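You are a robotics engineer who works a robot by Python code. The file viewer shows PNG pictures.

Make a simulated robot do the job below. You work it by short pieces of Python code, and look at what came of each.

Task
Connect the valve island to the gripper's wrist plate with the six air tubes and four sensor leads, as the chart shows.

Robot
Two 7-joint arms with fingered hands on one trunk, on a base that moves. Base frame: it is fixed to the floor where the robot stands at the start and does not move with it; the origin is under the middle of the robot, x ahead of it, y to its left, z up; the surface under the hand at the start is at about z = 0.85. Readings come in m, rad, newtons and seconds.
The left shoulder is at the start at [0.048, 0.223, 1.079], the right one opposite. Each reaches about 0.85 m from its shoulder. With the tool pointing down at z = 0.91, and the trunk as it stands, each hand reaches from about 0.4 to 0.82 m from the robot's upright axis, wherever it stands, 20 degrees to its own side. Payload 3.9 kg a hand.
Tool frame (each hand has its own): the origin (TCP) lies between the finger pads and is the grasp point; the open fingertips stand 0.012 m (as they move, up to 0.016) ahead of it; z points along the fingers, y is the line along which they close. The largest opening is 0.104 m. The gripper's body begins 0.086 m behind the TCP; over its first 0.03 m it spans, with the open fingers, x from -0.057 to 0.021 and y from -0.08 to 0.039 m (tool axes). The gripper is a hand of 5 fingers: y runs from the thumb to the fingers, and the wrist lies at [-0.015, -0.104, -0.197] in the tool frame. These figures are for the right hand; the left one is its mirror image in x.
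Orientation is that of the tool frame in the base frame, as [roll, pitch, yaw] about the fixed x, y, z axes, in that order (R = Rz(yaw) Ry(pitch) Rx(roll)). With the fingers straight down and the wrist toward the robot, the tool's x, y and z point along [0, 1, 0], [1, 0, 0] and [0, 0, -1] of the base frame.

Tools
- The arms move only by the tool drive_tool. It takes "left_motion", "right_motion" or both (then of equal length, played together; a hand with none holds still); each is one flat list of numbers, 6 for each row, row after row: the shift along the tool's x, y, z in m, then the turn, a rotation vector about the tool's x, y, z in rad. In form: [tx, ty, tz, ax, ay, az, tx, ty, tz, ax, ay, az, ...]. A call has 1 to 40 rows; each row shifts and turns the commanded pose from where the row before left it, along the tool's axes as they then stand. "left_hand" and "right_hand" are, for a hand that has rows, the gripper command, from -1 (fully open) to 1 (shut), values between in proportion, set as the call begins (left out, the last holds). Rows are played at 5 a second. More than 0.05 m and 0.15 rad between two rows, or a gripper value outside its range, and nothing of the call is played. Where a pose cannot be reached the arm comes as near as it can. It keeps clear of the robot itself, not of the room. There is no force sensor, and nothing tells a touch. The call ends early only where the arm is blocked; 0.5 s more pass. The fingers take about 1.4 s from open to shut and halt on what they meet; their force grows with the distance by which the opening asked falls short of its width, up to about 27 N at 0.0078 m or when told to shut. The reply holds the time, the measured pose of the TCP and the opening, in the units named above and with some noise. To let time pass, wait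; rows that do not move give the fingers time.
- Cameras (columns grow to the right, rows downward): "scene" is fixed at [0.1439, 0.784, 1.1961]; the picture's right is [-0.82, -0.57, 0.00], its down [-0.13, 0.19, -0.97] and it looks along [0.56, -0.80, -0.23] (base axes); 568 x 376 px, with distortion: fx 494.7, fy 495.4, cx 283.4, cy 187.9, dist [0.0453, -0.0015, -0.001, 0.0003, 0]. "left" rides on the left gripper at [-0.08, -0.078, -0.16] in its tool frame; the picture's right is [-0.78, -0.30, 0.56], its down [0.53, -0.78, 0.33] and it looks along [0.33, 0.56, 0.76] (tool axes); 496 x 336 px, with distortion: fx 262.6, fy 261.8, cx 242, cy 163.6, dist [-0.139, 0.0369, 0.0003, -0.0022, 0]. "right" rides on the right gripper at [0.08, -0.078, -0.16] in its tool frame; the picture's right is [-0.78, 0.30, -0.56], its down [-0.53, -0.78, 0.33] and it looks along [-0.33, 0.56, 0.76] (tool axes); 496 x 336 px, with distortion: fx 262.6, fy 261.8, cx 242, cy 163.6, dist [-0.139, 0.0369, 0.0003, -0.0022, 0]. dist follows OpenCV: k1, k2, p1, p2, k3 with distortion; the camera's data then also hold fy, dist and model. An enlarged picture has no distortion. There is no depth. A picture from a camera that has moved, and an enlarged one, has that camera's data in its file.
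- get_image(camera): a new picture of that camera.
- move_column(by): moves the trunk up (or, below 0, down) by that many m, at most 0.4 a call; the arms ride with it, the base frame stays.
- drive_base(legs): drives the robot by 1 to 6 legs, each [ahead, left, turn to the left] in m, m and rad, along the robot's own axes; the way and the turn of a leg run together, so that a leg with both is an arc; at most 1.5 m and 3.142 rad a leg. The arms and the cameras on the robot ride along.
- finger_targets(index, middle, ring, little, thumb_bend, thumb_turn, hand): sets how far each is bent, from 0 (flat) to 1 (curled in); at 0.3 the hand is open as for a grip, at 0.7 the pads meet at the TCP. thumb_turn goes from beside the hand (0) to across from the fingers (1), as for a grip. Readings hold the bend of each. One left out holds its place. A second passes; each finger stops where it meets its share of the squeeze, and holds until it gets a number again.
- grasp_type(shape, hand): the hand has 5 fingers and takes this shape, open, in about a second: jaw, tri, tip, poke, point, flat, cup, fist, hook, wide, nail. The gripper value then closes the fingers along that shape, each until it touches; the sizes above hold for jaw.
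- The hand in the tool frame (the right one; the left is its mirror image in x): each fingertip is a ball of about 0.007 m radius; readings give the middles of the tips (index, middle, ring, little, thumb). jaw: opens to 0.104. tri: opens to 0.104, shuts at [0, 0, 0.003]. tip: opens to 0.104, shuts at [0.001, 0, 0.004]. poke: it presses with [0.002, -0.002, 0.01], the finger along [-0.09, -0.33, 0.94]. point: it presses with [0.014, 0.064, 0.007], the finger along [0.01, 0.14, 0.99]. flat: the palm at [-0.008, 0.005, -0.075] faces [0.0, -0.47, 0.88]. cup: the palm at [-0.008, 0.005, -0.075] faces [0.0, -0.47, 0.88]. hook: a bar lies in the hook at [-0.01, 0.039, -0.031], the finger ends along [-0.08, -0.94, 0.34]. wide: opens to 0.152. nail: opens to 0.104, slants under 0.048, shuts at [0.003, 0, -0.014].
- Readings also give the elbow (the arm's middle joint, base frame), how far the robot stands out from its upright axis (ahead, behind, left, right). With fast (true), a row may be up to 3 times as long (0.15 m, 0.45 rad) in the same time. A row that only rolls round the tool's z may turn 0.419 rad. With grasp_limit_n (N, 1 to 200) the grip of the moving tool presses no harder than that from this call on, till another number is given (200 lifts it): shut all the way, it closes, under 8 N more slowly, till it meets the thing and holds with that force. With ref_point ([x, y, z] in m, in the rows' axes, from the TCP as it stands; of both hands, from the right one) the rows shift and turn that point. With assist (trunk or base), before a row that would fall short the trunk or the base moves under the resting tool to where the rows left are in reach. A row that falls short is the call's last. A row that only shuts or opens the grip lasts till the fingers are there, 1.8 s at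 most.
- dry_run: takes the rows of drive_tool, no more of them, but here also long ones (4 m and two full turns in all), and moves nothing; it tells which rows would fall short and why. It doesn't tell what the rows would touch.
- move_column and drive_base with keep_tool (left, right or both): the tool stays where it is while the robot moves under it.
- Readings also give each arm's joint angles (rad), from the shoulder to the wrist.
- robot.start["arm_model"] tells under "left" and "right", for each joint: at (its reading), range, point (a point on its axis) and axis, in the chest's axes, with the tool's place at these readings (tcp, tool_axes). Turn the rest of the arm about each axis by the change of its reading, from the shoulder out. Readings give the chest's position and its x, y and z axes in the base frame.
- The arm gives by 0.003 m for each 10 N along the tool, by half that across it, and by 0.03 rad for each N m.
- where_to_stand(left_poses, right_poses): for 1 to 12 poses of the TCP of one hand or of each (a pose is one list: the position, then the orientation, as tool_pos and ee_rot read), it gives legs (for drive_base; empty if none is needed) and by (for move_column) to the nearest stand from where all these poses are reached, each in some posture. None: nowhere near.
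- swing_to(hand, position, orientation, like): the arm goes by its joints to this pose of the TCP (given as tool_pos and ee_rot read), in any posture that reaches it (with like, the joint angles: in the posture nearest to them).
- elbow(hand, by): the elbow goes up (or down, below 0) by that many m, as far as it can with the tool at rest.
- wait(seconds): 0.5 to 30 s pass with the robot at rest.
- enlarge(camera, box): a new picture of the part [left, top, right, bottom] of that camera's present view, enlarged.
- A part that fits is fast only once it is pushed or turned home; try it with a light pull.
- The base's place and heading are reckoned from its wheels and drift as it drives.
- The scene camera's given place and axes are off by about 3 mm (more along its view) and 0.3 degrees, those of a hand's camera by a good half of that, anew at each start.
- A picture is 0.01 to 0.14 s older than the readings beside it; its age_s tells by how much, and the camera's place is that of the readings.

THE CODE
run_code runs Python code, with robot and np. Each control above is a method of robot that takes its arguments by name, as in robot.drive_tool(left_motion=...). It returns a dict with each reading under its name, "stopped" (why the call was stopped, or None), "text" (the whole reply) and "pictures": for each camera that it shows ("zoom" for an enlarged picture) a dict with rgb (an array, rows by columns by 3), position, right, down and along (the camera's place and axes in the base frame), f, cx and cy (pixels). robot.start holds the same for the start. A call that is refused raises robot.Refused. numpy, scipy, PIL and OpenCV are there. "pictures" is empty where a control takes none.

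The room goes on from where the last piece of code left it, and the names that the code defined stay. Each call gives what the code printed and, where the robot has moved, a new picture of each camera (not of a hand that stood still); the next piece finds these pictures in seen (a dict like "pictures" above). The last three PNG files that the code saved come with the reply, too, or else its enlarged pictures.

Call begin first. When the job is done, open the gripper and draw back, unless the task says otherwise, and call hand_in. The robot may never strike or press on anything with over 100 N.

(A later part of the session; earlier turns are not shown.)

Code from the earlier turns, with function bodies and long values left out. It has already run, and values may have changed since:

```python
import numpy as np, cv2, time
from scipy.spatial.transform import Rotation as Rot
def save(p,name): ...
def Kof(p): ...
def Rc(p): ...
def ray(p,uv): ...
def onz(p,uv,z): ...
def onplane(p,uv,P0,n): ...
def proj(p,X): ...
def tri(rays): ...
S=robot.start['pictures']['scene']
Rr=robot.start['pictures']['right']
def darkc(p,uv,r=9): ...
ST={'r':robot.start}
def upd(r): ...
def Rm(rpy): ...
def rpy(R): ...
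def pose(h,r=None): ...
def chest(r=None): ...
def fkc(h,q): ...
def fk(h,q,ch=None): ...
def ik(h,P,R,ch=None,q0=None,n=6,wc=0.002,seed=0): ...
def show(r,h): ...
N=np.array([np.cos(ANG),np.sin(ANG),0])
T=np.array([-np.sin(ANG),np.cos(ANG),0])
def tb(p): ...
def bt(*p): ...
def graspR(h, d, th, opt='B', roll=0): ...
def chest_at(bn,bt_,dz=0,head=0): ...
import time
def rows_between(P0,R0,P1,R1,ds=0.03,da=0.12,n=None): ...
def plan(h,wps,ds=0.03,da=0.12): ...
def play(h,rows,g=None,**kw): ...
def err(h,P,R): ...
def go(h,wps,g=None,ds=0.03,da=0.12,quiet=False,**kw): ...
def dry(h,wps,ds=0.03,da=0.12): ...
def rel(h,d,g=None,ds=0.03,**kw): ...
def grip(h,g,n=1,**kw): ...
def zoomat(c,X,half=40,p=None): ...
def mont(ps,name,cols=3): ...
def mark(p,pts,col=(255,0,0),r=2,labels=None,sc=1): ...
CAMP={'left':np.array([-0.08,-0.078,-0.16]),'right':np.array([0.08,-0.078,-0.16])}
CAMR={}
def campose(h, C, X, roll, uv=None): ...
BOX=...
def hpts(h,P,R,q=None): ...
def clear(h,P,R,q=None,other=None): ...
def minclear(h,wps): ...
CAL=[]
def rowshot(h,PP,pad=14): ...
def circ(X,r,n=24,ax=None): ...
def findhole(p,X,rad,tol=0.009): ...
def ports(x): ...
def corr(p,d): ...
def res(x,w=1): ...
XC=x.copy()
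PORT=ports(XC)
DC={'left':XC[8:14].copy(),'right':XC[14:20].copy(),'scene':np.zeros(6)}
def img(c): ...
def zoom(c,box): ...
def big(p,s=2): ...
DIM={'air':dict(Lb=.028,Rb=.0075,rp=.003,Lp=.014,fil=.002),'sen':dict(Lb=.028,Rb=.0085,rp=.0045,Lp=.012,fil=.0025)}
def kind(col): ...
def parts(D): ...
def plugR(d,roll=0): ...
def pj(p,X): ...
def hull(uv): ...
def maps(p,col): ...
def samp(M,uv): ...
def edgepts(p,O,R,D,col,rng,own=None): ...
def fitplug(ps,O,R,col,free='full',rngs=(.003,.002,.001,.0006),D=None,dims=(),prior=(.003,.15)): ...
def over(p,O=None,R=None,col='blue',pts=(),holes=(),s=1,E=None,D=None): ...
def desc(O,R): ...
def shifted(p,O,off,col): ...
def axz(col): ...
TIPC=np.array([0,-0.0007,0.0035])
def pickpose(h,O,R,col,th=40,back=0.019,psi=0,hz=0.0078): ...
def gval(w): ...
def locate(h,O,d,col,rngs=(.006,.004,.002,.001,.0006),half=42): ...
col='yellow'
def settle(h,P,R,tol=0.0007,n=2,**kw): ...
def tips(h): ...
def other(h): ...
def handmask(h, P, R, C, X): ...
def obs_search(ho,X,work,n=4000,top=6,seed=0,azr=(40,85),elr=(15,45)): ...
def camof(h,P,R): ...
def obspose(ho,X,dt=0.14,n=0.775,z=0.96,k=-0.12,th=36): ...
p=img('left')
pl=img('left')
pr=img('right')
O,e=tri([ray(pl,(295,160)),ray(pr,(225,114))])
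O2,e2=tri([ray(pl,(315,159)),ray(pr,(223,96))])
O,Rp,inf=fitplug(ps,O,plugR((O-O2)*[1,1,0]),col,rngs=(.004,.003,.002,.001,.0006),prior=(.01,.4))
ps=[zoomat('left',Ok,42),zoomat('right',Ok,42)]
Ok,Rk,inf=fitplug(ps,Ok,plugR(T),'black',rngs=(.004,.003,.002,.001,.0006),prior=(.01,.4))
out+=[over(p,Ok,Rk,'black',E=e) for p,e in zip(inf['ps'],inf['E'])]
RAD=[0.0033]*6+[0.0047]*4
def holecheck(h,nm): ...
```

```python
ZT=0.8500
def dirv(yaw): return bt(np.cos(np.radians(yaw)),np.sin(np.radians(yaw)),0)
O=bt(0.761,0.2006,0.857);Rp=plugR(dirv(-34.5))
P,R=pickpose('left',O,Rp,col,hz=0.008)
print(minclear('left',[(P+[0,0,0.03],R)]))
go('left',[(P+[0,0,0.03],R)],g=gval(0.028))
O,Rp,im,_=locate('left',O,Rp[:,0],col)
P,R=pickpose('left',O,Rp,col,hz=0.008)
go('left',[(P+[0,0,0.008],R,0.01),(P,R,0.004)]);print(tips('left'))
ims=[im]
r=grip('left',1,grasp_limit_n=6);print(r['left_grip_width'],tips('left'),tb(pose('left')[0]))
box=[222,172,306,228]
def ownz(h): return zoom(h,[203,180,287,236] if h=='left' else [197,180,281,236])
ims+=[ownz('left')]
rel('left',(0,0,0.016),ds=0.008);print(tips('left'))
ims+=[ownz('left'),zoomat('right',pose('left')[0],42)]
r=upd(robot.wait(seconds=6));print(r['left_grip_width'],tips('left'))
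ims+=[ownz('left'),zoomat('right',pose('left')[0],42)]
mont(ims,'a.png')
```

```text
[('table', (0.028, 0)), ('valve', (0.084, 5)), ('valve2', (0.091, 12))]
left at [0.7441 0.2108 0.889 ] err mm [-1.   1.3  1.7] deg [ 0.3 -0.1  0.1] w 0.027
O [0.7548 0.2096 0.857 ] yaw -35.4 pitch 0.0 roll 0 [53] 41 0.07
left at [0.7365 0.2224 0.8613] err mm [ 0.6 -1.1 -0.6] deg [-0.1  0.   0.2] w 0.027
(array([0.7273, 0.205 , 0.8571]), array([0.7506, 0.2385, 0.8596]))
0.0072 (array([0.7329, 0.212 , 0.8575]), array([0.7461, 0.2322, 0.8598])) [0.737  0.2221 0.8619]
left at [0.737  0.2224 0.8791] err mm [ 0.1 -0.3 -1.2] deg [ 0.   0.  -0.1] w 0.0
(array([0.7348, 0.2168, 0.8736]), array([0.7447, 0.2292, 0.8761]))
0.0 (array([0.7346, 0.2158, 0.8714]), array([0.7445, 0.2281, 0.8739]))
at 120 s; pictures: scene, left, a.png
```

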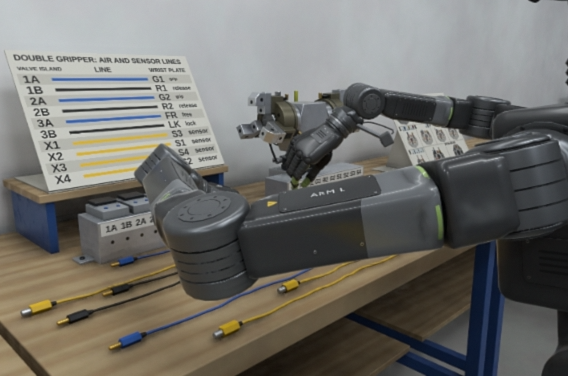

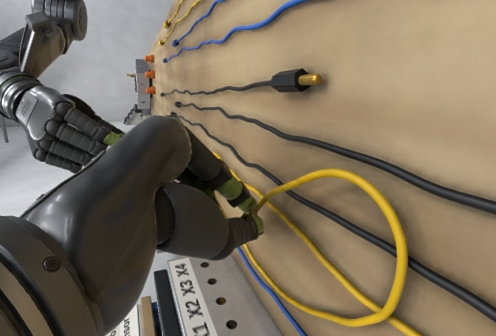

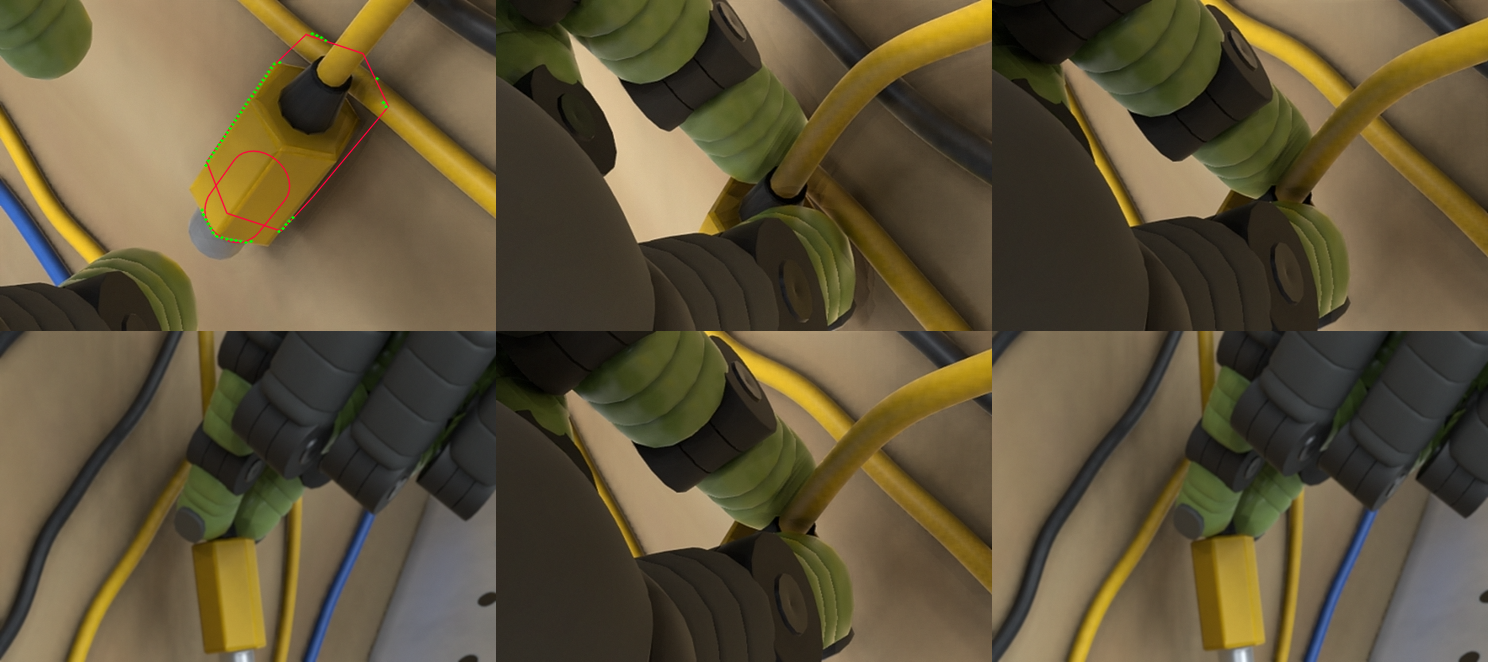

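```python
lib11=r'''
def regscore(p,O,R,col,sub=3):
    key='_s'+col
    if key not in p:
        Mb,Mp,green,lum=maps(p,col)
        if col=='yellow':
            a=p['rgb'].astype(np.float32);Mp=np.clip(1-(np.abs(a[...,0]-a[...,2])/(a.sum(2)+30))/0.07,0,1)*(lum>60)
        p[key]=(np.clip(Mb,0,1)[::sub,::sub]*2-1,np.clip(Mp,0,1)[::sub,::sub]*2-0.8)
    Mb,Mp=p[key];b,pn,bo=PARTS[kind(col)];m=np.zeros(Mb.shape,np.uint8)
    for X,v in ((pn,2),(b,1),(bo,3)):
        uv=(pj(p,O+X@R.T)/sub).astype(np.float32);h=cv2.convexHull(uv)[:,0]
        cv2.fillConvexPoly(m,np.round(h*4).astype(np.int32),v,8,2)
    return Mb[m==1].sum()+Mp[m==2].sum()+((Mb[m==3].sum()) if col=='black' else -0.5*Mb[m==3].sum())
PARTS={k:[x if i==0 else x[::4] for i,x in enumerate(parts(DIM[k]))] for k in DIM}
def coarse(p,O,d,col,span=0.012,ya=12):
    O=np.array(O,float);yaw=np.arctan2(d[1],d[0]);ya=np.radians(ya)
    c=O-0.013*np.array([np.cos(yaw),np.sin(yaw),0])
    for k,n in enumerate((4,2,2)):
        best=None
        for dy in np.linspace(-ya,ya,5 if k==0 else 3):
            R=plugR([np.cos(yaw+dy),np.sin(yaw+dy),0])
            for a in np.linspace(-span,span,2*n+1):
                for b in np.linspace(-span,span,2*n+1):
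                    cc=c+[a,b,0];s=regscore(p,cc+0.013*R[:,0],R,col)
                    if best is None or s>best[0]: best=(s,cc,yaw+dy,R)
        c,yaw=best[1],best[2];span=span/n;ya/=2.5
    return c+0.013*best[3][:,0],best[3]
def locate(h,O,d,col,half=42,span=0.012,ya=12):
    O=np.array(O,float);O[2]=axz(col);R=plugR(d);p=zoomat(h,O-0.008*R[:,0],half)
    O1,R=coarse(p,O,d,col,span,ya)
    O,R,inf=fitplug([p],O1,R,col,free='table',rngs=(.0015,.001,.0006),prior=(.002,.1),vo=.00002)
    print(desc(O,R),inf['n'],inf['inl'],inf['med'],'moved',(np.linalg.norm(O-O1)*1000).round(1));return O,R,over(p,O,R,col,E=inf['E'][0]),p
'''
open('lib11.py','w').write(lib11);exec(lib11)
rel('left',(0,0,-0.014),ds=0.007);grip('left',gval(0.028),3);rel('left',(0,0,0.035))
t0=time.time()
O,Rp,im,_=locate('left',bt(0.761,0.2006,0.857),dirv(-35),col);print(time.time()-t0)
O2,Rp2,im2,_=locate('right',O,dirv(-35),col)
mont([im,im2],'a.png')
```

```text
left at [0.7359 0.2211 0.8644] err mm [ 0.9  0.3 -1.5] deg [0. 0. 0.] w 0.0
left at [0.7358 0.2214 0.8964] err mm [-0.2 -0.3  2.6] deg [-0.1  0.1  0.1] w 0.0288
O [0.7639 0.2022 0.857 ] yaw -37.7 pitch 0.0 roll 0 [76] 51 0.1 moved 0.7
1.6008150577545166
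O [0.7609 0.2006 0.857 ] yaw -35.9 pitch 0.0 roll 0 [73] 68 0.12 moved 1.0
at 124 s; pictures: scene, left, a.png
```

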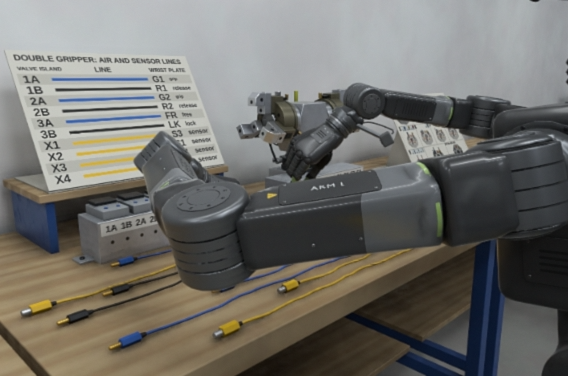

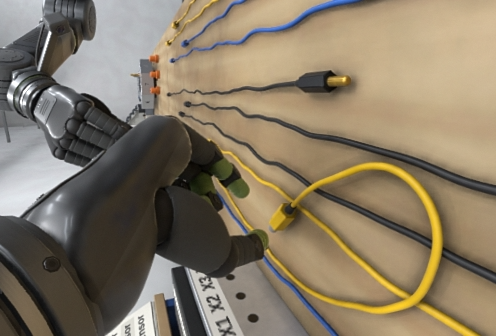

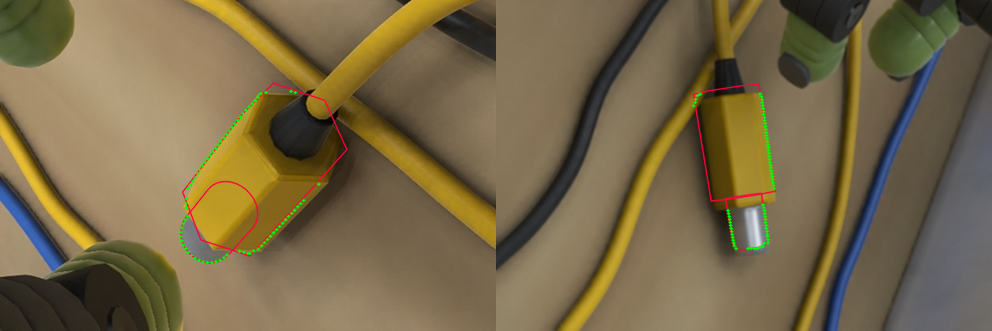

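```python
def grid_on_face(p,t0,s=2):
    im=big(p,s).copy()
    for z in (0.846,0.848,0.850,0.852):
        for tt in (t0-0.02,t0,t0+0.02):
            uv=pj(p,np.array([bt(0.8466,tt-0.004,z),bt(0.8466,tt+0.004,z)]));uv=np.round(((uv+.5)*s-.5)*16).astype(int)
            cv2.line(im,tuple(uv[0]),tuple(uv[1]),(255,0,0) if z==0.85 else (0,0,255),1,cv2.LINE_AA,4)
    for i in range(10):
        cv2.polylines(im,[np.round(((pj(p,circ(PORT['V'][i],RAD[i]))+.5)*s-.5)*16).astype(np.int32)],True,(0,255,255),1,cv2.LINE_AA,4)
    return im
c=[c for c in CAL if c['h']=='left'];
ims=[grid_on_face(corr(c[3]['p'],DC['left']+XC[26:32]),0.222,1.5),grid_on_face(corr(c[5]['p'],DC['left']+XC[32:38]),0.192,1.5)]
P,R=pose('left');f=np.array(ST['r']['left_fingertips'])
for h,p in (('left',zoom('left',[180,165,306,265])),('right',zoomat('right',P,42))):
    im=big(p,1.5).copy()
    for k in (0,4):
        X=P+R@f[k];uv=pj(p,np.array([X]))[0]*1.5;rr=0.007*p['f']/((X-p['position'])@Rc(p))[2]*1.5
        cv2.circle(im,(int(uv[0]),int(uv[1])),int(rr),(255,0,0),1,cv2.LINE_AA)
    ims.append(im)
mont(ims,'a.png',2)
```

```text
at 124 s; pictures: a.png
```

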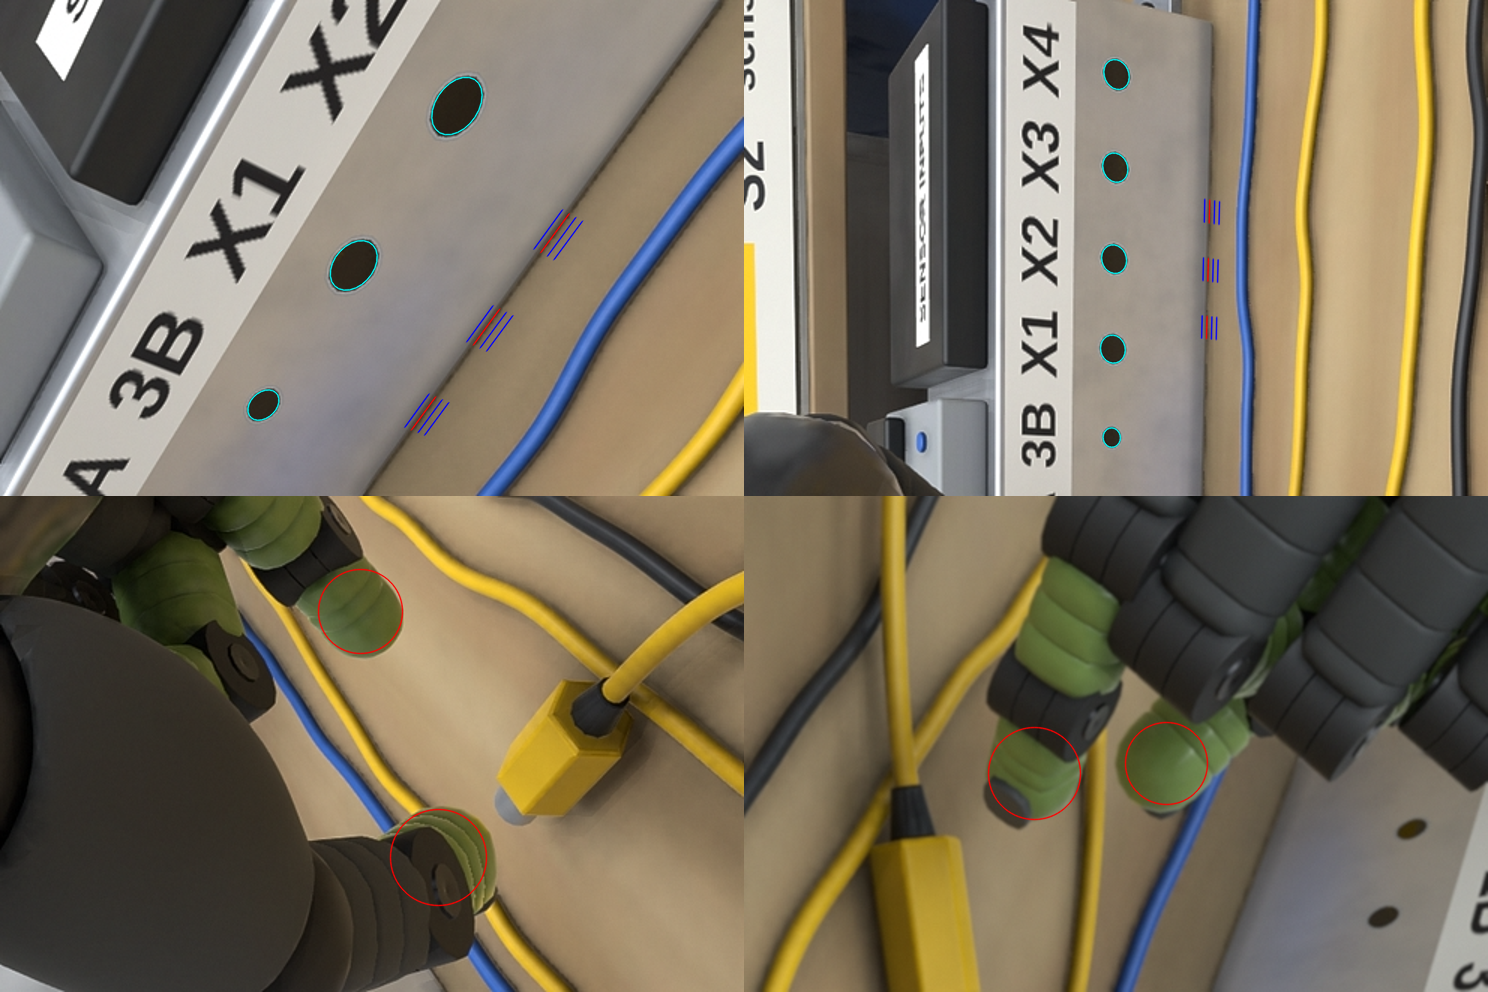

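```python
ZT=0.8490
lib12=r'''
def viewpose(h,X,R,uv=(305,190),D=0.25):
    u=uv[0] if h=='left' else 484-uv[0]
    v=np.array([(u-242)/262.,(uv[1]-164)/262.,1]);v/=np.linalg.norm(v)
    return np.array(X)-R@CAMR[h]@v*D-R@CAMP[h],R
def tips(h):
    P,R=pose(h);f=np.array(ST['r'][h+'_fingertips']);return tb(P+R@f[0]),tb(P+R@f[4])
def ownz(h): return zoom(h,[203,180,287,236] if h=='left' else [197,180,281,236])
def level(R,d,a):
    for s in (a,-a):
        R2=Rot.from_rotvec(d*np.radians(s)).as_matrix()@R
        if (R2[2,1]-R[2,1])*a>=0: return R2
def pickpose(h,O,R,col,th=40,back=0.018,psi=0,hz=0.008,lev=4):
    d=Rot.from_euler('z',psi,degrees=True).as_matrix()@(R[:,0]*[1,1,0]);d/=np.linalg.norm(d);Rt=level(graspR(h,d,th),d,lev)
    c=O-R[:,0]*back;c[2]=ZT+hz;return c-Rt@TIPC,Rt
def look(h,O,d,col,th=15,g=None,**kw):
    O=np.array(O,float);O[2]=axz(col);wp=[viewpose(h,O-0.01*d,graspR(h,d,th))];mc=minclear(h,wp)
    if mc[0][1][0]<0.005: print('CLEARANCE',mc);raise RuntimeError
    go(h,wp,g=g,quiet=True);return locate(h,O,d,col,**kw)
'''
open('lib12.py','w').write(lib12);exec(lib12)
TIPC=np.array([0,-0.0005,0.004])
O,Rp,im,p=look('left',O,dirv(-36),col)
O2,Rp2,inf=fitplug([p],O,Rp,col,rngs=(.0015,.001,.0006),prior=(.01,.3),vo=.00002);print(desc(O2,Rp2),inf['inl'],inf['n'])
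mont([im,over(p,O2,Rp2,col,E=inf['E'][0])],'a.png')
```

```text
O [0.7641 0.2017 0.856 ] yaw -36.5 pitch 0.0 roll 0 [87] 68 0.1 moved 0.2
O [0.7634 0.2044 0.8593] yaw -37.3 pitch 1.4 roll -9 82 [85]
at 125 s; pictures: scene, left, a.png
```

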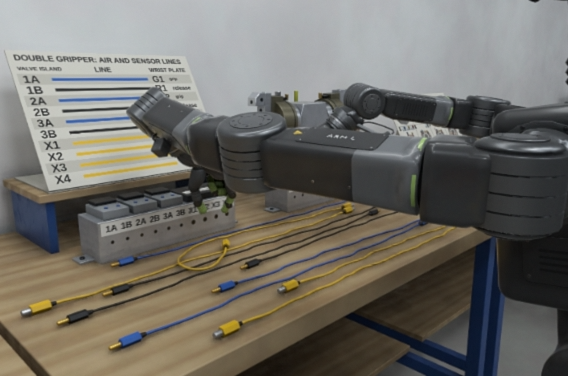

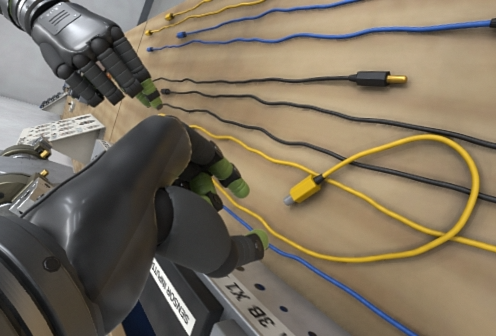

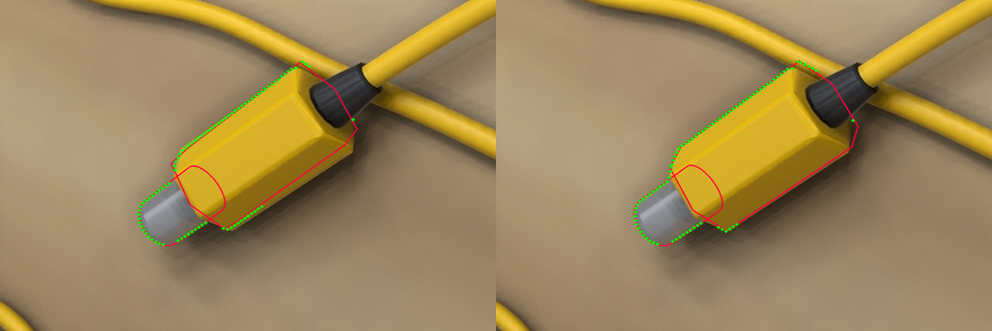

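```python
def descend(h,O,Rp,col,w=None,**kw):
    P,R=pickpose(h,O,Rp,col,**kw);w=w or (0.027 if col=='yellow' else 0.025)
    go(h,[(P+[0,0,0.035],R),(P+[0,0,0.008],R,0.015)],g=gval(w),quiet=True)
    go(h,[(P,R,0.004)]);print(*tips(h));return P,R
def inhand(h,col,guess=None,cams=None,show=True,rngs=(.003,.002,.001,.0006),vo=.001):
    P,R=pose(h);o,r=guess;O=P+R@o;Rq=R@r
    ps=[ownz(h)]+[zoomat(c,O-0.005*Rq[:,0],42) for c in (cams if cams is not None else [other(h)])]
    O,Rq,inf=fitplug(ps,O,Rq,col,rngs=rngs,prior=(.004,.25),vo=vo)
    # own view is exact in the tool frame
    p=ps[0];O=O+Rc(p)[:,:2]@(inf['off'][:2]/1000)*0
    f=np.array(ST['r'][h+'_fingertips']);mid=P+R@((f[0]+f[4])/2)
    print(desc(O,Rq),inf['n'],inf['inl'],inf['off'],'tips in plug frame',(plugR(Rq[:,0]).T@(P+R@f[0]-O)*1000).round(1),(plugR(Rq[:,0]).T@(P+R@f[4]-O)*1000).round(1),'w',ST['r'][h+'_grip_width'])
    return (R.T@(O-P),R.T@Rq),[over(p,O,Rq,col,E=e) for p,e in zip(inf['ps'],inf['E'])]
P,R=descend('left',O,Rp,col)
r=grip('left',1,grasp_limit_n=6);print(r['left_grip_width'],*tips('left'))
G=(R.T@(O-P),R.T@plugR(Rp[:,0],np.pi/6))
ims=[ownz('left'),zoomat('right',O,42)]
rel('left',(0,0,0.016),ds=0.008)
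G,im=inhand('left',col,G);ims+=im
upd(robot.wait(seconds=6))
G,im=inhand('left',col,G);ims+=im
mont(ims[::2]+ims[1::2],'a.png')
```

```text
left at [0.7452 0.2129 0.8618] err mm [ 2.3  0.8 -1.7] deg [-0.   0.3 -0.1] w 0.0286
[0.735  0.1954 0.8601] [0.7604 0.228  0.8586]
0.0092 [0.7402 0.1984 0.859 ] [0.7558 0.2197 0.8595]
left at [0.7452 0.2133 0.8733] err mm [ 1.6 -2.2  5.2] deg [-0.3 -0.2  0. ] w 0.0083
O [0.7664 0.1987 0.8665] yaw -40.7 pitch -1.3 roll -22 [53, 64] 108 [-0.2 -3.2 -0.2 -6.9] tips in plug frame [-23.4 -14.9   3.6] [-24.5  12.3   3.1] w 0.0083
O [0.7667 0.1986 0.8671] yaw -39.6 pitch -1.3 roll -23 [37, 53] 87 [-1.5  0.  -0.3 -0.1] tips in plug frame [-22.4 -14.5   1.7] [-24.3  11.1   2.6] w 0.007
at 138 s; pictures: scene, left, a.png
```

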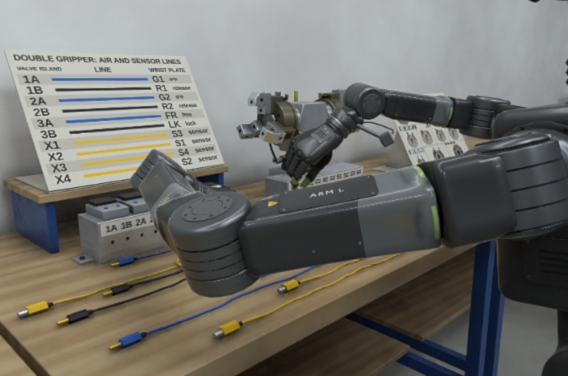

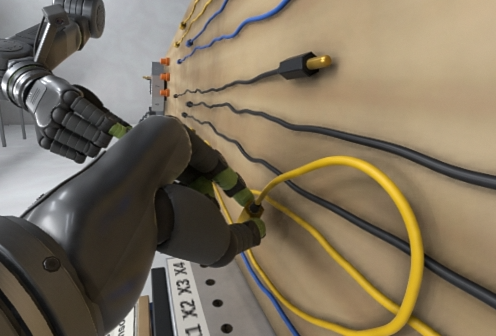

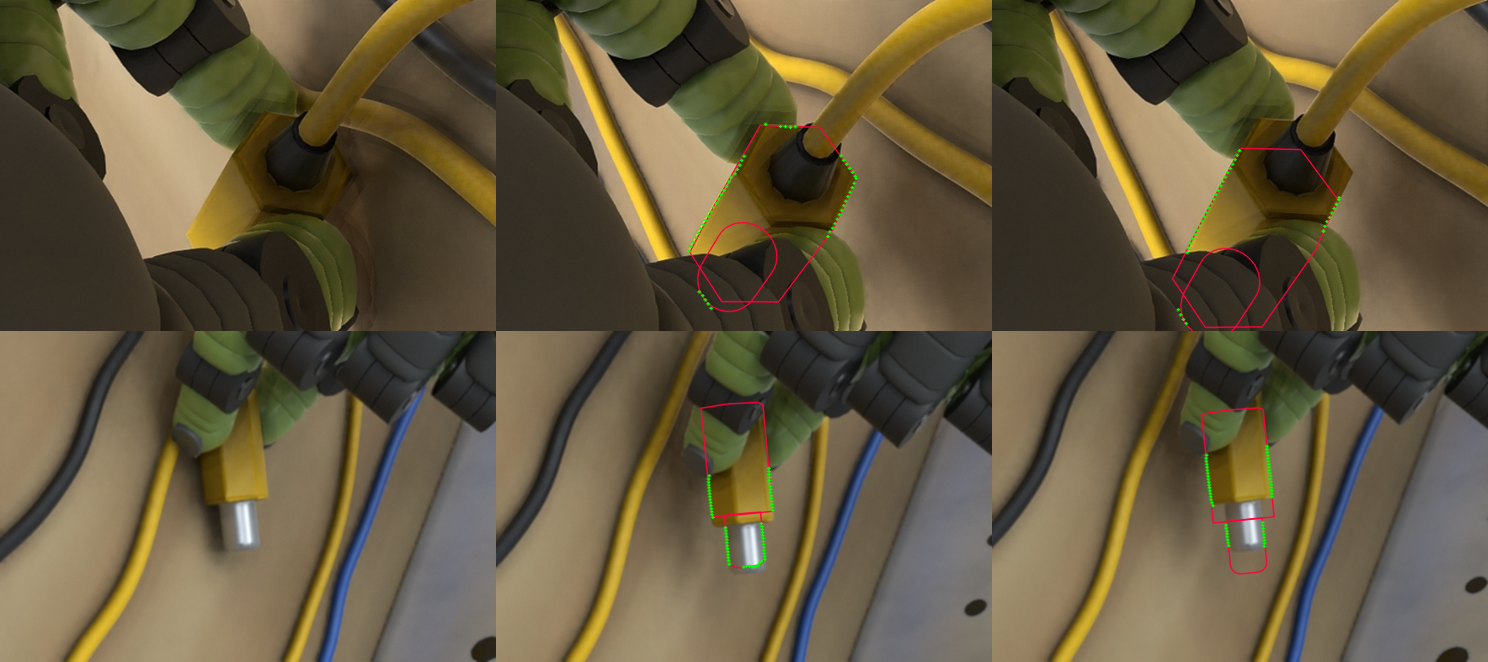

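```python
lib13=r'''
CMD={h:pose(h) for h in ('left','right')}
def plan(h,wps,ds=0.03,da=0.12):
    P,R=CMD[h];rows=[]
    for w in wps:
        P1=np.array(w[0],float);R1=R if w[1] is None else w[1]
        rows+=rows_between(P,R,P1,R1,w[2] if len(w)>2 else ds,da);P,R=P1,R1
    return rows,P,R
def go(h,wps,g=None,ds=0.03,da=0.12,quiet=False,k=None,**kw):
    P0=CMD[h][0];rows,P,R=plan(h,wps,ds,da);r=play(h,rows,g,**kw)
    e,a=err(h,P,R);p,Rq=pose(h)
    if r['stopped'] or np.linalg.norm(e)>0.012: CMD[h]=(p,Rq);print('RESYNC',r['text'][:300])
    else:
        if k is None: k=0.3 if (np.linalg.norm(P-P0)>0.02 and P[2]>0.875) else 0
        CMD[h]=(P+k*(p-P),Rot.from_rotvec(k*Rot.from_matrix(Rq@R.T).as_rotvec()).as_matrix()@R)
    if not quiet or np.linalg.norm(e)>0.004: print(h,'at',tb(p),'err mm',(e*1000).round(1),'deg',a.round(1),'w',r[h+'_grip_width'])
    return r
def rel(h,d,g=None,ds=0.03,**kw):
    P,R=CMD[h];return go(h,[(P+bt(d),R)],g,ds,**kw)
'''
open('lib13.py','w').write(lib13);exec(lib13)
ims=[]
for F in (9,12,16):
    r=grip('left',1,3,grasp_limit_n=F);print(F,r['left_grip_width'],r['left_fingertips'][0],r['left_fingertips'][4],r['left_bend'])
    ims+=[ownz('left'),zoomat('right',P,42)]
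mont(ims[::2]+ims[1::2],'a.png')
```

```text
9 0.0069 [-0.001, 0.0119, 0.0056] [-0.0012, -0.013, 0.0035] [0.64, 0.98, 1.0, 1.0, 0.67, 1.0]
12 0.0093 [-0.0007, 0.0118, 0.0041] [-0.0012, -0.013, 0.0035] [0.65, 1.0, 1.0, 1.0, 0.65, 1.0]
16 0.0089 [-0.0007, 0.0118, 0.0041] [-0.0012, -0.013, 0.0035] [0.66, 1.0, 1.0, 1.0, 0.66, 1.0]
at 140 s; pictures: scene, a.png
```

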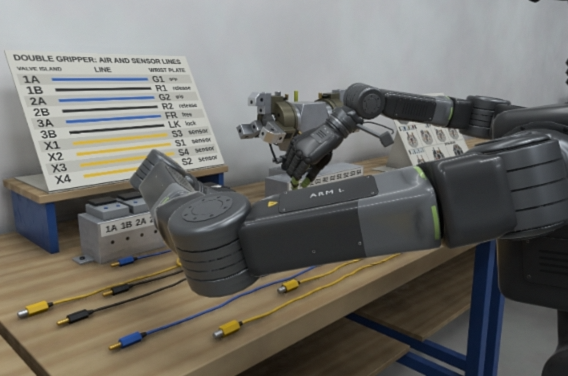

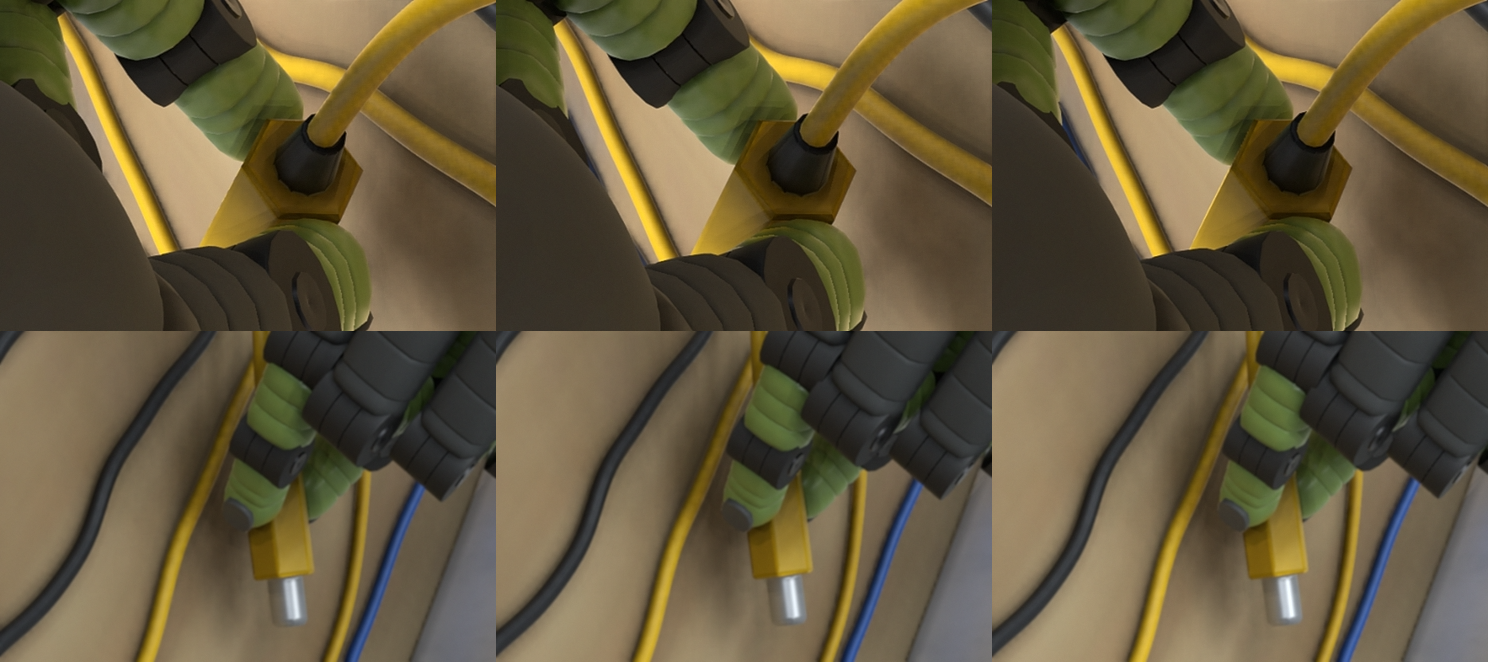

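```python
ims=[]
for (n_,t_,z_,yw) in ((0.745,0.25,0.895,0),(0.755,0.33,0.90,35),(0.76,0.42,0.895,65),(0.77,0.52,0.885,85)):
    wp=[(bt(n_,t_,z_),level(graspR('left',dirv(yw),40),dirv(yw),4))]
    mc=minclear('left',wp)
    r=go('left',wp,ds=0.02,da=0.08,grasp_limit_n=12);print(mc[0],r['left_fingertips'][0],r['left_fingertips'][4])
    ims.append(ownz('left'))
    if r['left_grip_width']<0.003: break
mont(ims,'a.png',4)
```

```text
left at [0.7463 0.2498 0.8976] err mm [-1.3  0.2 -2.6] deg [ 0.1  0.1 -0.2] w 0.0112
('table', (0.011, 5)) [-0.0007, 0.012, 0.0037] [-0.0012, -0.013, 0.0035]
left at [0.7549 0.3298 0.9004] err mm [ 0.1  0.2 -0.4] deg [0.2 0.2 0. ] w 0.0103
('table', (0.035, 5)) [-0.0007, 0.012, 0.0037] [-0.0001, -0.0134, 0.0029]
left at [0.7589 0.4193 0.8956] err mm [ 1.1  0.7 -0.6] deg [0.  0.1 0.3] w 0.0098
('table', (0.032, 5)) [-0.0012, 0.0126, 0.0037] [-0.0005, -0.0121, 0.0027]
left at [0.7704 0.5196 0.8842] err mm [-0.4  0.4  0.8] deg [-0.2  0.1 -0.3] w 0.0098
('table', (0.022, 5)) [0.0003, 0.0131, 0.0043] [-0.0008, -0.0113, 0.0019]
at 148 s; pictures: scene, left, a.png
```

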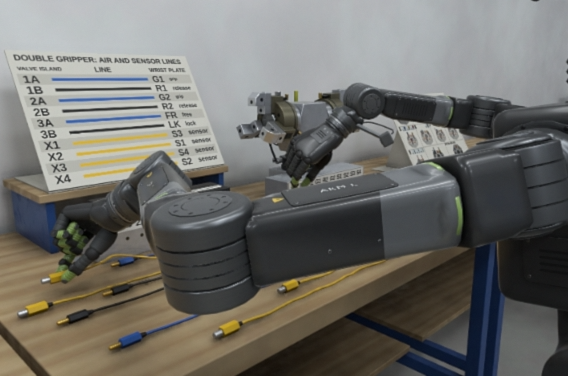

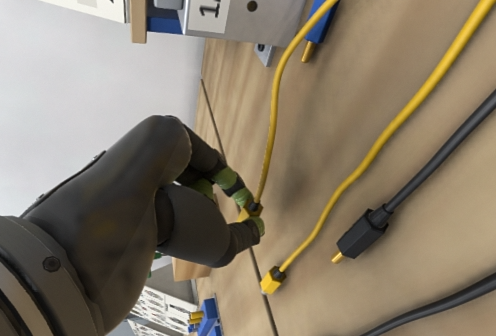

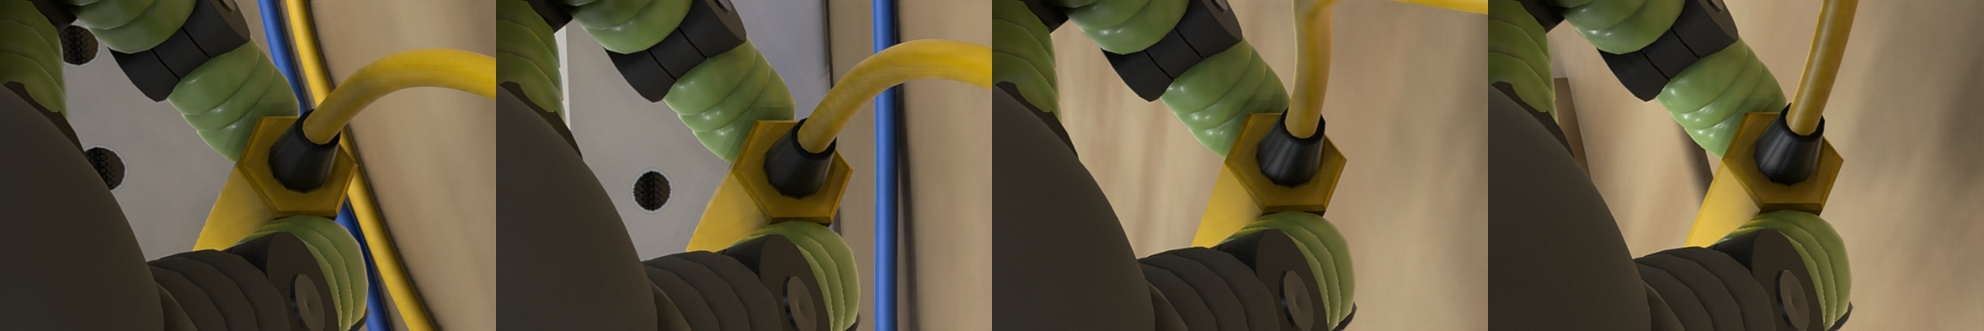

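```python
def hr(h,yw,th=40): return level(graspR(h,dirv(yw),th),dirv(yw),4)
wp=[(bt(0.72,0.50,0.94),hr('left',85)),(bt(0.60,0.40,0.96),hr('left',70)),(bt(0.56,0.27,0.96),hr('left',40)),(bt(0.64,0.225,0.94),hr('left',10)),(bt(0.785,0.222,0.895),hr('left',0))]
print(minclear('left',wp));dry('left',wp,ds=0.03)
```

```text
[('table', (0.021, 5)), ('valve2', (0.048, 11)), ('valve', (0.049, 4))]
left hand would fall short: row 12, 13, 14 (row 12: joint 4 at its end (1 is at the shoulder); short by 0.01 m and 0.035 rad; another posture of the arm reaches the last pose; with assist the robot looks for a place from which the rows are in reach)
left fingertips at the last pose, as now bent (base frame): [[0.812, 0.066, 0.894], [0.783, 0.091, 0.945], [0.792, 0.092, 0.961], [0.798, 0.093, 0.973], [0.815, 0.091, 0.893]]
at 148 s; pictures: scene
```

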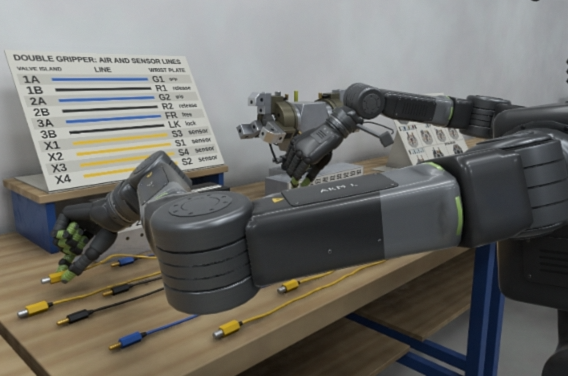

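```python
wp=[(bt(0.72,0.50,0.94),hr('left',85)),(bt(0.62,0.40,0.95),hr('left',70)),(bt(0.595,0.27,0.945),hr('left',40)),(bt(0.66,0.225,0.93),hr('left',10)),(bt(0.785,0.222,0.895),hr('left',0))]
r=dry('left',wp,ds=0.03)
if 'every row' in r['text']:
    go('left',wp,ds=0.025,da=0.1)
    wp=[obspose('right',PORT['V'][6])];print(minclear('right',wp));go('right',wp)
    mont([ownz('left'),zoomat('right',pose('left')[0]+0.02*N,42)],'a.png')
```

```text
every row is in reach
left fingertips at the last pose, as now bent (base frame): [[0.813, 0.066, 0.894], [0.783, 0.091, 0.945], [0.792, 0.093, 0.961], [0.798, 0.093, 0.973], [0.815, 0.091, 0.893]]
left at [0.7843 0.2223 0.896 ] err mm [ 0.7 -0.3 -1. ] deg [ 0.3 -0.4  0.1] w 0.0085
[('arm', (0.065, 2)), ('valve', (0.068, 0)), ('valve2', (0.068, 0))]
right at [0.776  0.0817 0.9607] err mm [-1.   0.6 -0.7] deg [ 0.1 -0.1 -0.1] w 0.0164
at 156 s; pictures: scene, right, left, a.png
```

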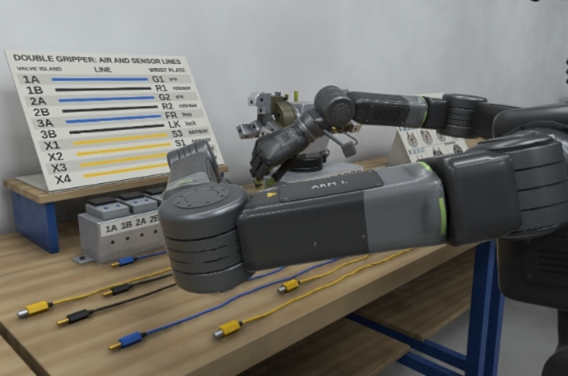

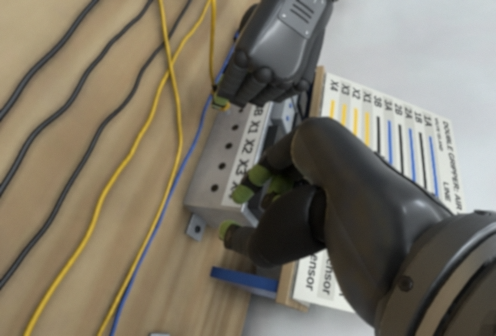

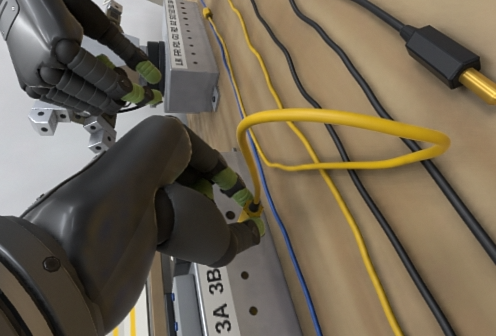

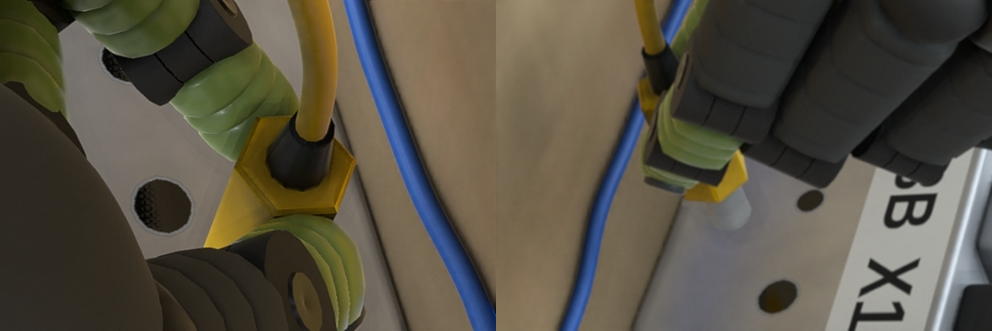

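```python
def obs_search(ho,X,work,n=20000,top=6,seed=0,azr=(65,88),elr=(12,35),Dr=(.24,.38),mm=0.035,q0=None):
    rs=np.random.RandomState(seed);hw=other(ho);sg=-1 if ho=='right' else 1;c=[]
    W=[hpts(hw,P,R) for P,R in work];W=(np.vstack([w[0] for w in W]),np.concatenate([w[1] for w in W]))
    for i in range(n):
        az=np.radians(rs.uniform(*azr));el=np.radians(rs.uniform(*elr));D=rs.uniform(*Dr)
        C=X+bt(-np.cos(az)*np.cos(el),sg*np.sin(az)*np.cos(el),np.sin(el))*D
        u,v=rs.uniform(50,330),rs.uniform(40,290)
        if u>190 and v>80: continue
        if ho=='left': u=490-u
        ro=rs.uniform(0,360);P,R=campose(ho,C,X,ro,(u,v))
        cl=clear(ho,P,R,other=W);m=min(min(v_[0] for k,v_ in cl.items() if k!='table'),cl['table'][0]-0.03)
        if m<mm or handmask(ho,P,R,C,X)[:-2].min()<0.02: continue
        ang=np.linalg.norm(Rot.from_matrix(graspR(ho,N,40).T@R).as_rotvec())
        c.append((D*5+ang*0.5-az*0.6,P,R,np.degrees(az),np.degrees(el),D,u,v,m,ro,ang))
    c.sort(key=lambda a:a[0]);out=[];print(len(c))
    for a in c[:40]:
        o=ik(ho,a[1],a[2],q0=ST['r'][ho+'_joint angles'],n=1)[0]
        if o[0]<0.002 and o[1]>0.15:
            out.append(a[1:3]);print(tb(a[1]),np.round(a[3:],2),round(o[1],2),o[2].round(1),sorted(clear(ho,a[1],a[2],o[2],other=W).items(),key=lambda kv:kv[1][0])[0])
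        if len(out)>=top: break
    return out
X=PORT['V'][6]
work=[(X-N*0.02,graspR('left',N,40)),(X-N*0.07,graspR('left',N,40))]
cand=obs_search('right',X-N*0.015,work)
```

```text
1015
[0.8425 0.1683 1.0292] [ 65.31  24.27   0.26  66.68 132.12   0.04 257.74   0.77] 0.41 [ 1.4  0.  -0.7  0.9  1.8 -0.9 -2.1] ('arm', (0.04, 2))
[0.8508 0.1627 1.06  ] [ 68.62  27.91   0.27  74.34  46.29   0.05 238.22   0.91] 0.47 [ 1.4  0.1 -0.9  1.   1.7 -0.7 -2.2] ('chart', (0.051, 5))
[0.8397 0.1711 1.0336] [ 66.44  30.38   0.28  99.63 116.72   0.04 247.33   0.76] 0.43 [ 1.5  0.  -1.   0.9  1.8 -0.9 -2.1] ('arm', (0.035, 2))
[0.8593 0.1746 1.0653] [ 71.73  34.31   0.28  87.55  46.58   0.04 237.14   0.9 ] 0.39 [ 1.6 -0.  -0.9  0.8  1.7 -0.9 -2.3] ('chart', (0.042, 5))
[0.8394 0.143  1.0346] [ 66.89  20.51   0.27  69.15 111.35   0.04 254.33   0.83] 0.47 [ 1.3  0.1 -0.7  1.   1.8 -0.8 -2.2] ('fix', (0.042, 16))
[0.8656 0.0944 1.0024] [ 65.99  13.84   0.28 160.66  41.78   0.04 245.83   0.71] 0.75 [ 1.7  0.4 -1.7  1.2 -0.5  0.1  0.7] ('valve2', (0.037, 1))
at 156 s; pictures: none, as the robot has not moved
```

```python
cand=obs_search('right',X-N*0.015,work,n=30000,azr=(62,85),Dr=(.30,.46),mm=0.06,top=10)
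```

```text
2096
[0.8362 0.1302 1.0597] [ 63.68  28.36   0.31 130.1   51.78   0.07 232.97   0.85] 0.64 [ 1.5  0.2 -1.1  1.3  1.4 -0.6 -1.8] ('arm', (0.066, 2))
[0.8035 0.1295 1.0484] [ 69.25  19.55   0.3   78.61 100.02   0.06 234.74   1.07] 0.77 [ 1.7  0.4 -1.5  1.2 -0.3  0.5  0.2] ('arm', (0.064, 1))
[0.8132 0.1174 1.0549] [ 62.31  24.27   0.32  66.68 132.12   0.07 257.74   0.74] 0.65 [ 1.4  0.2 -0.9  1.2  1.8 -0.8 -1.9] ('fix', (0.067, 16))
[0.8179 0.1036 1.0293] [ 63.94  17.43   0.31 125.03  88.02   0.07 240.95   0.84] 0.72 [ 1.3  0.3 -0.9  1.4  1.6 -0.6 -2. ] ('table', (0.054, 23))
[0.8106 0.1539 1.0685] [ 67.48  31.74   0.31  71.47 120.2    0.06 241.04   0.91] 0.52 [ 1.5  0.1 -0.9  1.   1.8 -1.  -2.2] ('fix', (0.061, 16))
[0.7879 0.1191 1.0358] [ 64.58  20.66   0.33  82.63 181.79   0.06 258.49   0.85] 0.6 [ 1.3  0.2 -0.8  1.2  1.9 -1.  -2.1] ('table', (0.053, 23))
[0.8171 0.1405 1.0558] [ 67.88  33.69   0.33 128.49 117.29   0.06 236.79   0.89] 0.52 [ 1.6  0.1 -1.   1.   1.7 -1.  -2.1] ('arm', (0.063, 1))
[0.8135 0.1459 1.0856] [ 73.11  30.72   0.32  85.39  56.35   0.06 223.38   1.17] 0.55 [ 1.5  0.1 -0.9  1.1  1.8 -0.9 -2.5] ('fix', (0.064, 16))
[0.8245 0.1105 1.0898] [ 65.62  27.91   0.33  74.34  46.29   0.08 238.22   0.88] 0.69 [ 1.5  0.3 -1.   1.3  1.7 -0.7 -2. ] ('fix', (0.077, 15))
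[0.8119 0.1205 1.0665] [ 63.44  30.38   0.34  99.63 116.72   0.07 247.33   0.72] 0.64 [ 1.5  0.2 -1.   1.2  1.7 -0.9 -1.8] ('fix', (0.072, 16))
at 156 s; pictures: none, as the robot has not moved
```

```python
def obspose(ho,X,az=66,el=25,D=0.36,uv=(85,150),ro=252):
    sg=-1 if ho=='right' else 1;az=np.radians(az);el=np.radians(el);X=X-0.015*N
    C=X+bt(-np.cos(az)*np.cos(el),sg*np.sin(az)*np.cos(el),np.sin(el))*D
    return campose(ho,C,X,ro if ho=='right' else 360-ro,uv if ho=='right' else (484-uv[0],uv[1]))
for ho,nm in (('right','V'),('left','W')):
  for i in (0,3,6,9):
    X=PORT[nm][i];P,R=obspose(ho,X)
    o=ik(ho,P,R,q0=[1.5,0.2,-1,1.2,1.7,-.9,-1.9],n=1)[0]
    hw=other(ho);Pw,Rw=X-N*0.02,graspR(hw,N,40);qw=ik(hw,Pw,Rw,q0=[1.5,0.8,-1,1.4,1.4,-1,-1],n=1)[0]
    c=clear(ho,P,R,o[2],other=hpts(hw,Pw,Rw,qw[2]))
    print(ho,i,tb(P),round(o[0],4),round(o[1],2),o[2].round(1),sorted(c.items(),key=lambda kv:kv[1][0])[:3])
def boxes(p,s=1.5):
    im=big(p,s).copy()
    for k,(a,b) in BOX.items():
        if k=='table': continue
        C=np.array([[(a,b)[i][0],(a,b)[j][1],(a,b)[l][2]] for i in (0,1) for j in (0,1) for l in (0,1)])
        for i in range(4):
            for j in range(i):
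                if bin(i^j).count('1')==1:
                    L_=bt(C[i]+(C[j]-C[i])*np.linspace(0,1,12)[:,None]);c=(L_-p['position'])@Rc(p);ok=(c[:,2]>0.05)&(np.abs(c[:,:2]/c[:,2:]).max(1)<1.2)
                    if ok.sum()>1: cv2.polylines(im,[(proj(p,L_[ok])*s).astype(np.int32)],False,(255,0,0),1)
    return im
mont([boxes(img('left')),boxes(img('right')),boxes(Rr),boxes(S,1.3)],'a.png',2)
```

```text
right 0 [0.7899 0.2766 1.063 ] 0.0 0.26 [ 1.6 -0.1 -1.   0.8  1.9 -0.8 -2.1] [('arm', (0.102, 0)), ('valve2', (0.108, 5)), ('chart', (0.111, 5))]
right 3 [0.7901 0.1866 1.063 ] 0.0 0.47 [ 1.5  0.1 -0.9  1.1  1.8 -0.9 -2. ] [('fix', (0.078, 17)), ('table', (0.093, 23)), ('arm', (0.102, 0))]
right 6 [0.7903 0.0966 1.063 ] 0.0 0.62 [ 1.4  0.2 -0.7  1.2  1.7 -1.1 -2. ] [('table', (0.066, 23)), ('fix', (0.07, 16)), ('arm', (0.102, 0))]
right 9 [0.7905 0.0066 1.063 ] 0.0 0.75 [ 1.3  0.3 -0.5  1.3  1.8 -1.2 -2. ] [('fix', (0.046, 6)), ('table', (0.052, 23)), ('arm', (0.102, 0))]
left 0 [0.789  0.041  1.0624] 0.0 0.72 [ 1.3  0.3 -0.6  1.3  1.8 -1.2 -2. ] [('table', (0.054, 23)), ('fix', (0.081, 0)), ('arm', (0.104, 0))]
left 3 [ 0.7892 -0.049   1.0624] 0.0 0.6 [ 1.4  0.2 -0.7  1.2  1.7 -1.  -2. ] [('fix', (0.042, 5)), ('table', (0.071, 23)), ('arm', (0.104, 0))]
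left 6 [ 0.7894 -0.139   1.0624] 0.0 0.43 [ 1.5  0.  -0.9  1.   1.8 -0.9 -2. ] [('fix', (0.042, 5)), ('table', (0.1, 23)), ('arm', (0.104, 0))]
left 9 [ 0.7896 -0.229   1.0624] 0.0 0.19 [ 1.6 -0.2 -1.   0.7  1.9 -0.8 -2.1] [('fix', (0.041, 5)), ('fix2', (0.1, 5)), ('arm', (0.104, 0))]
at 156 s; pictures: a.png
```

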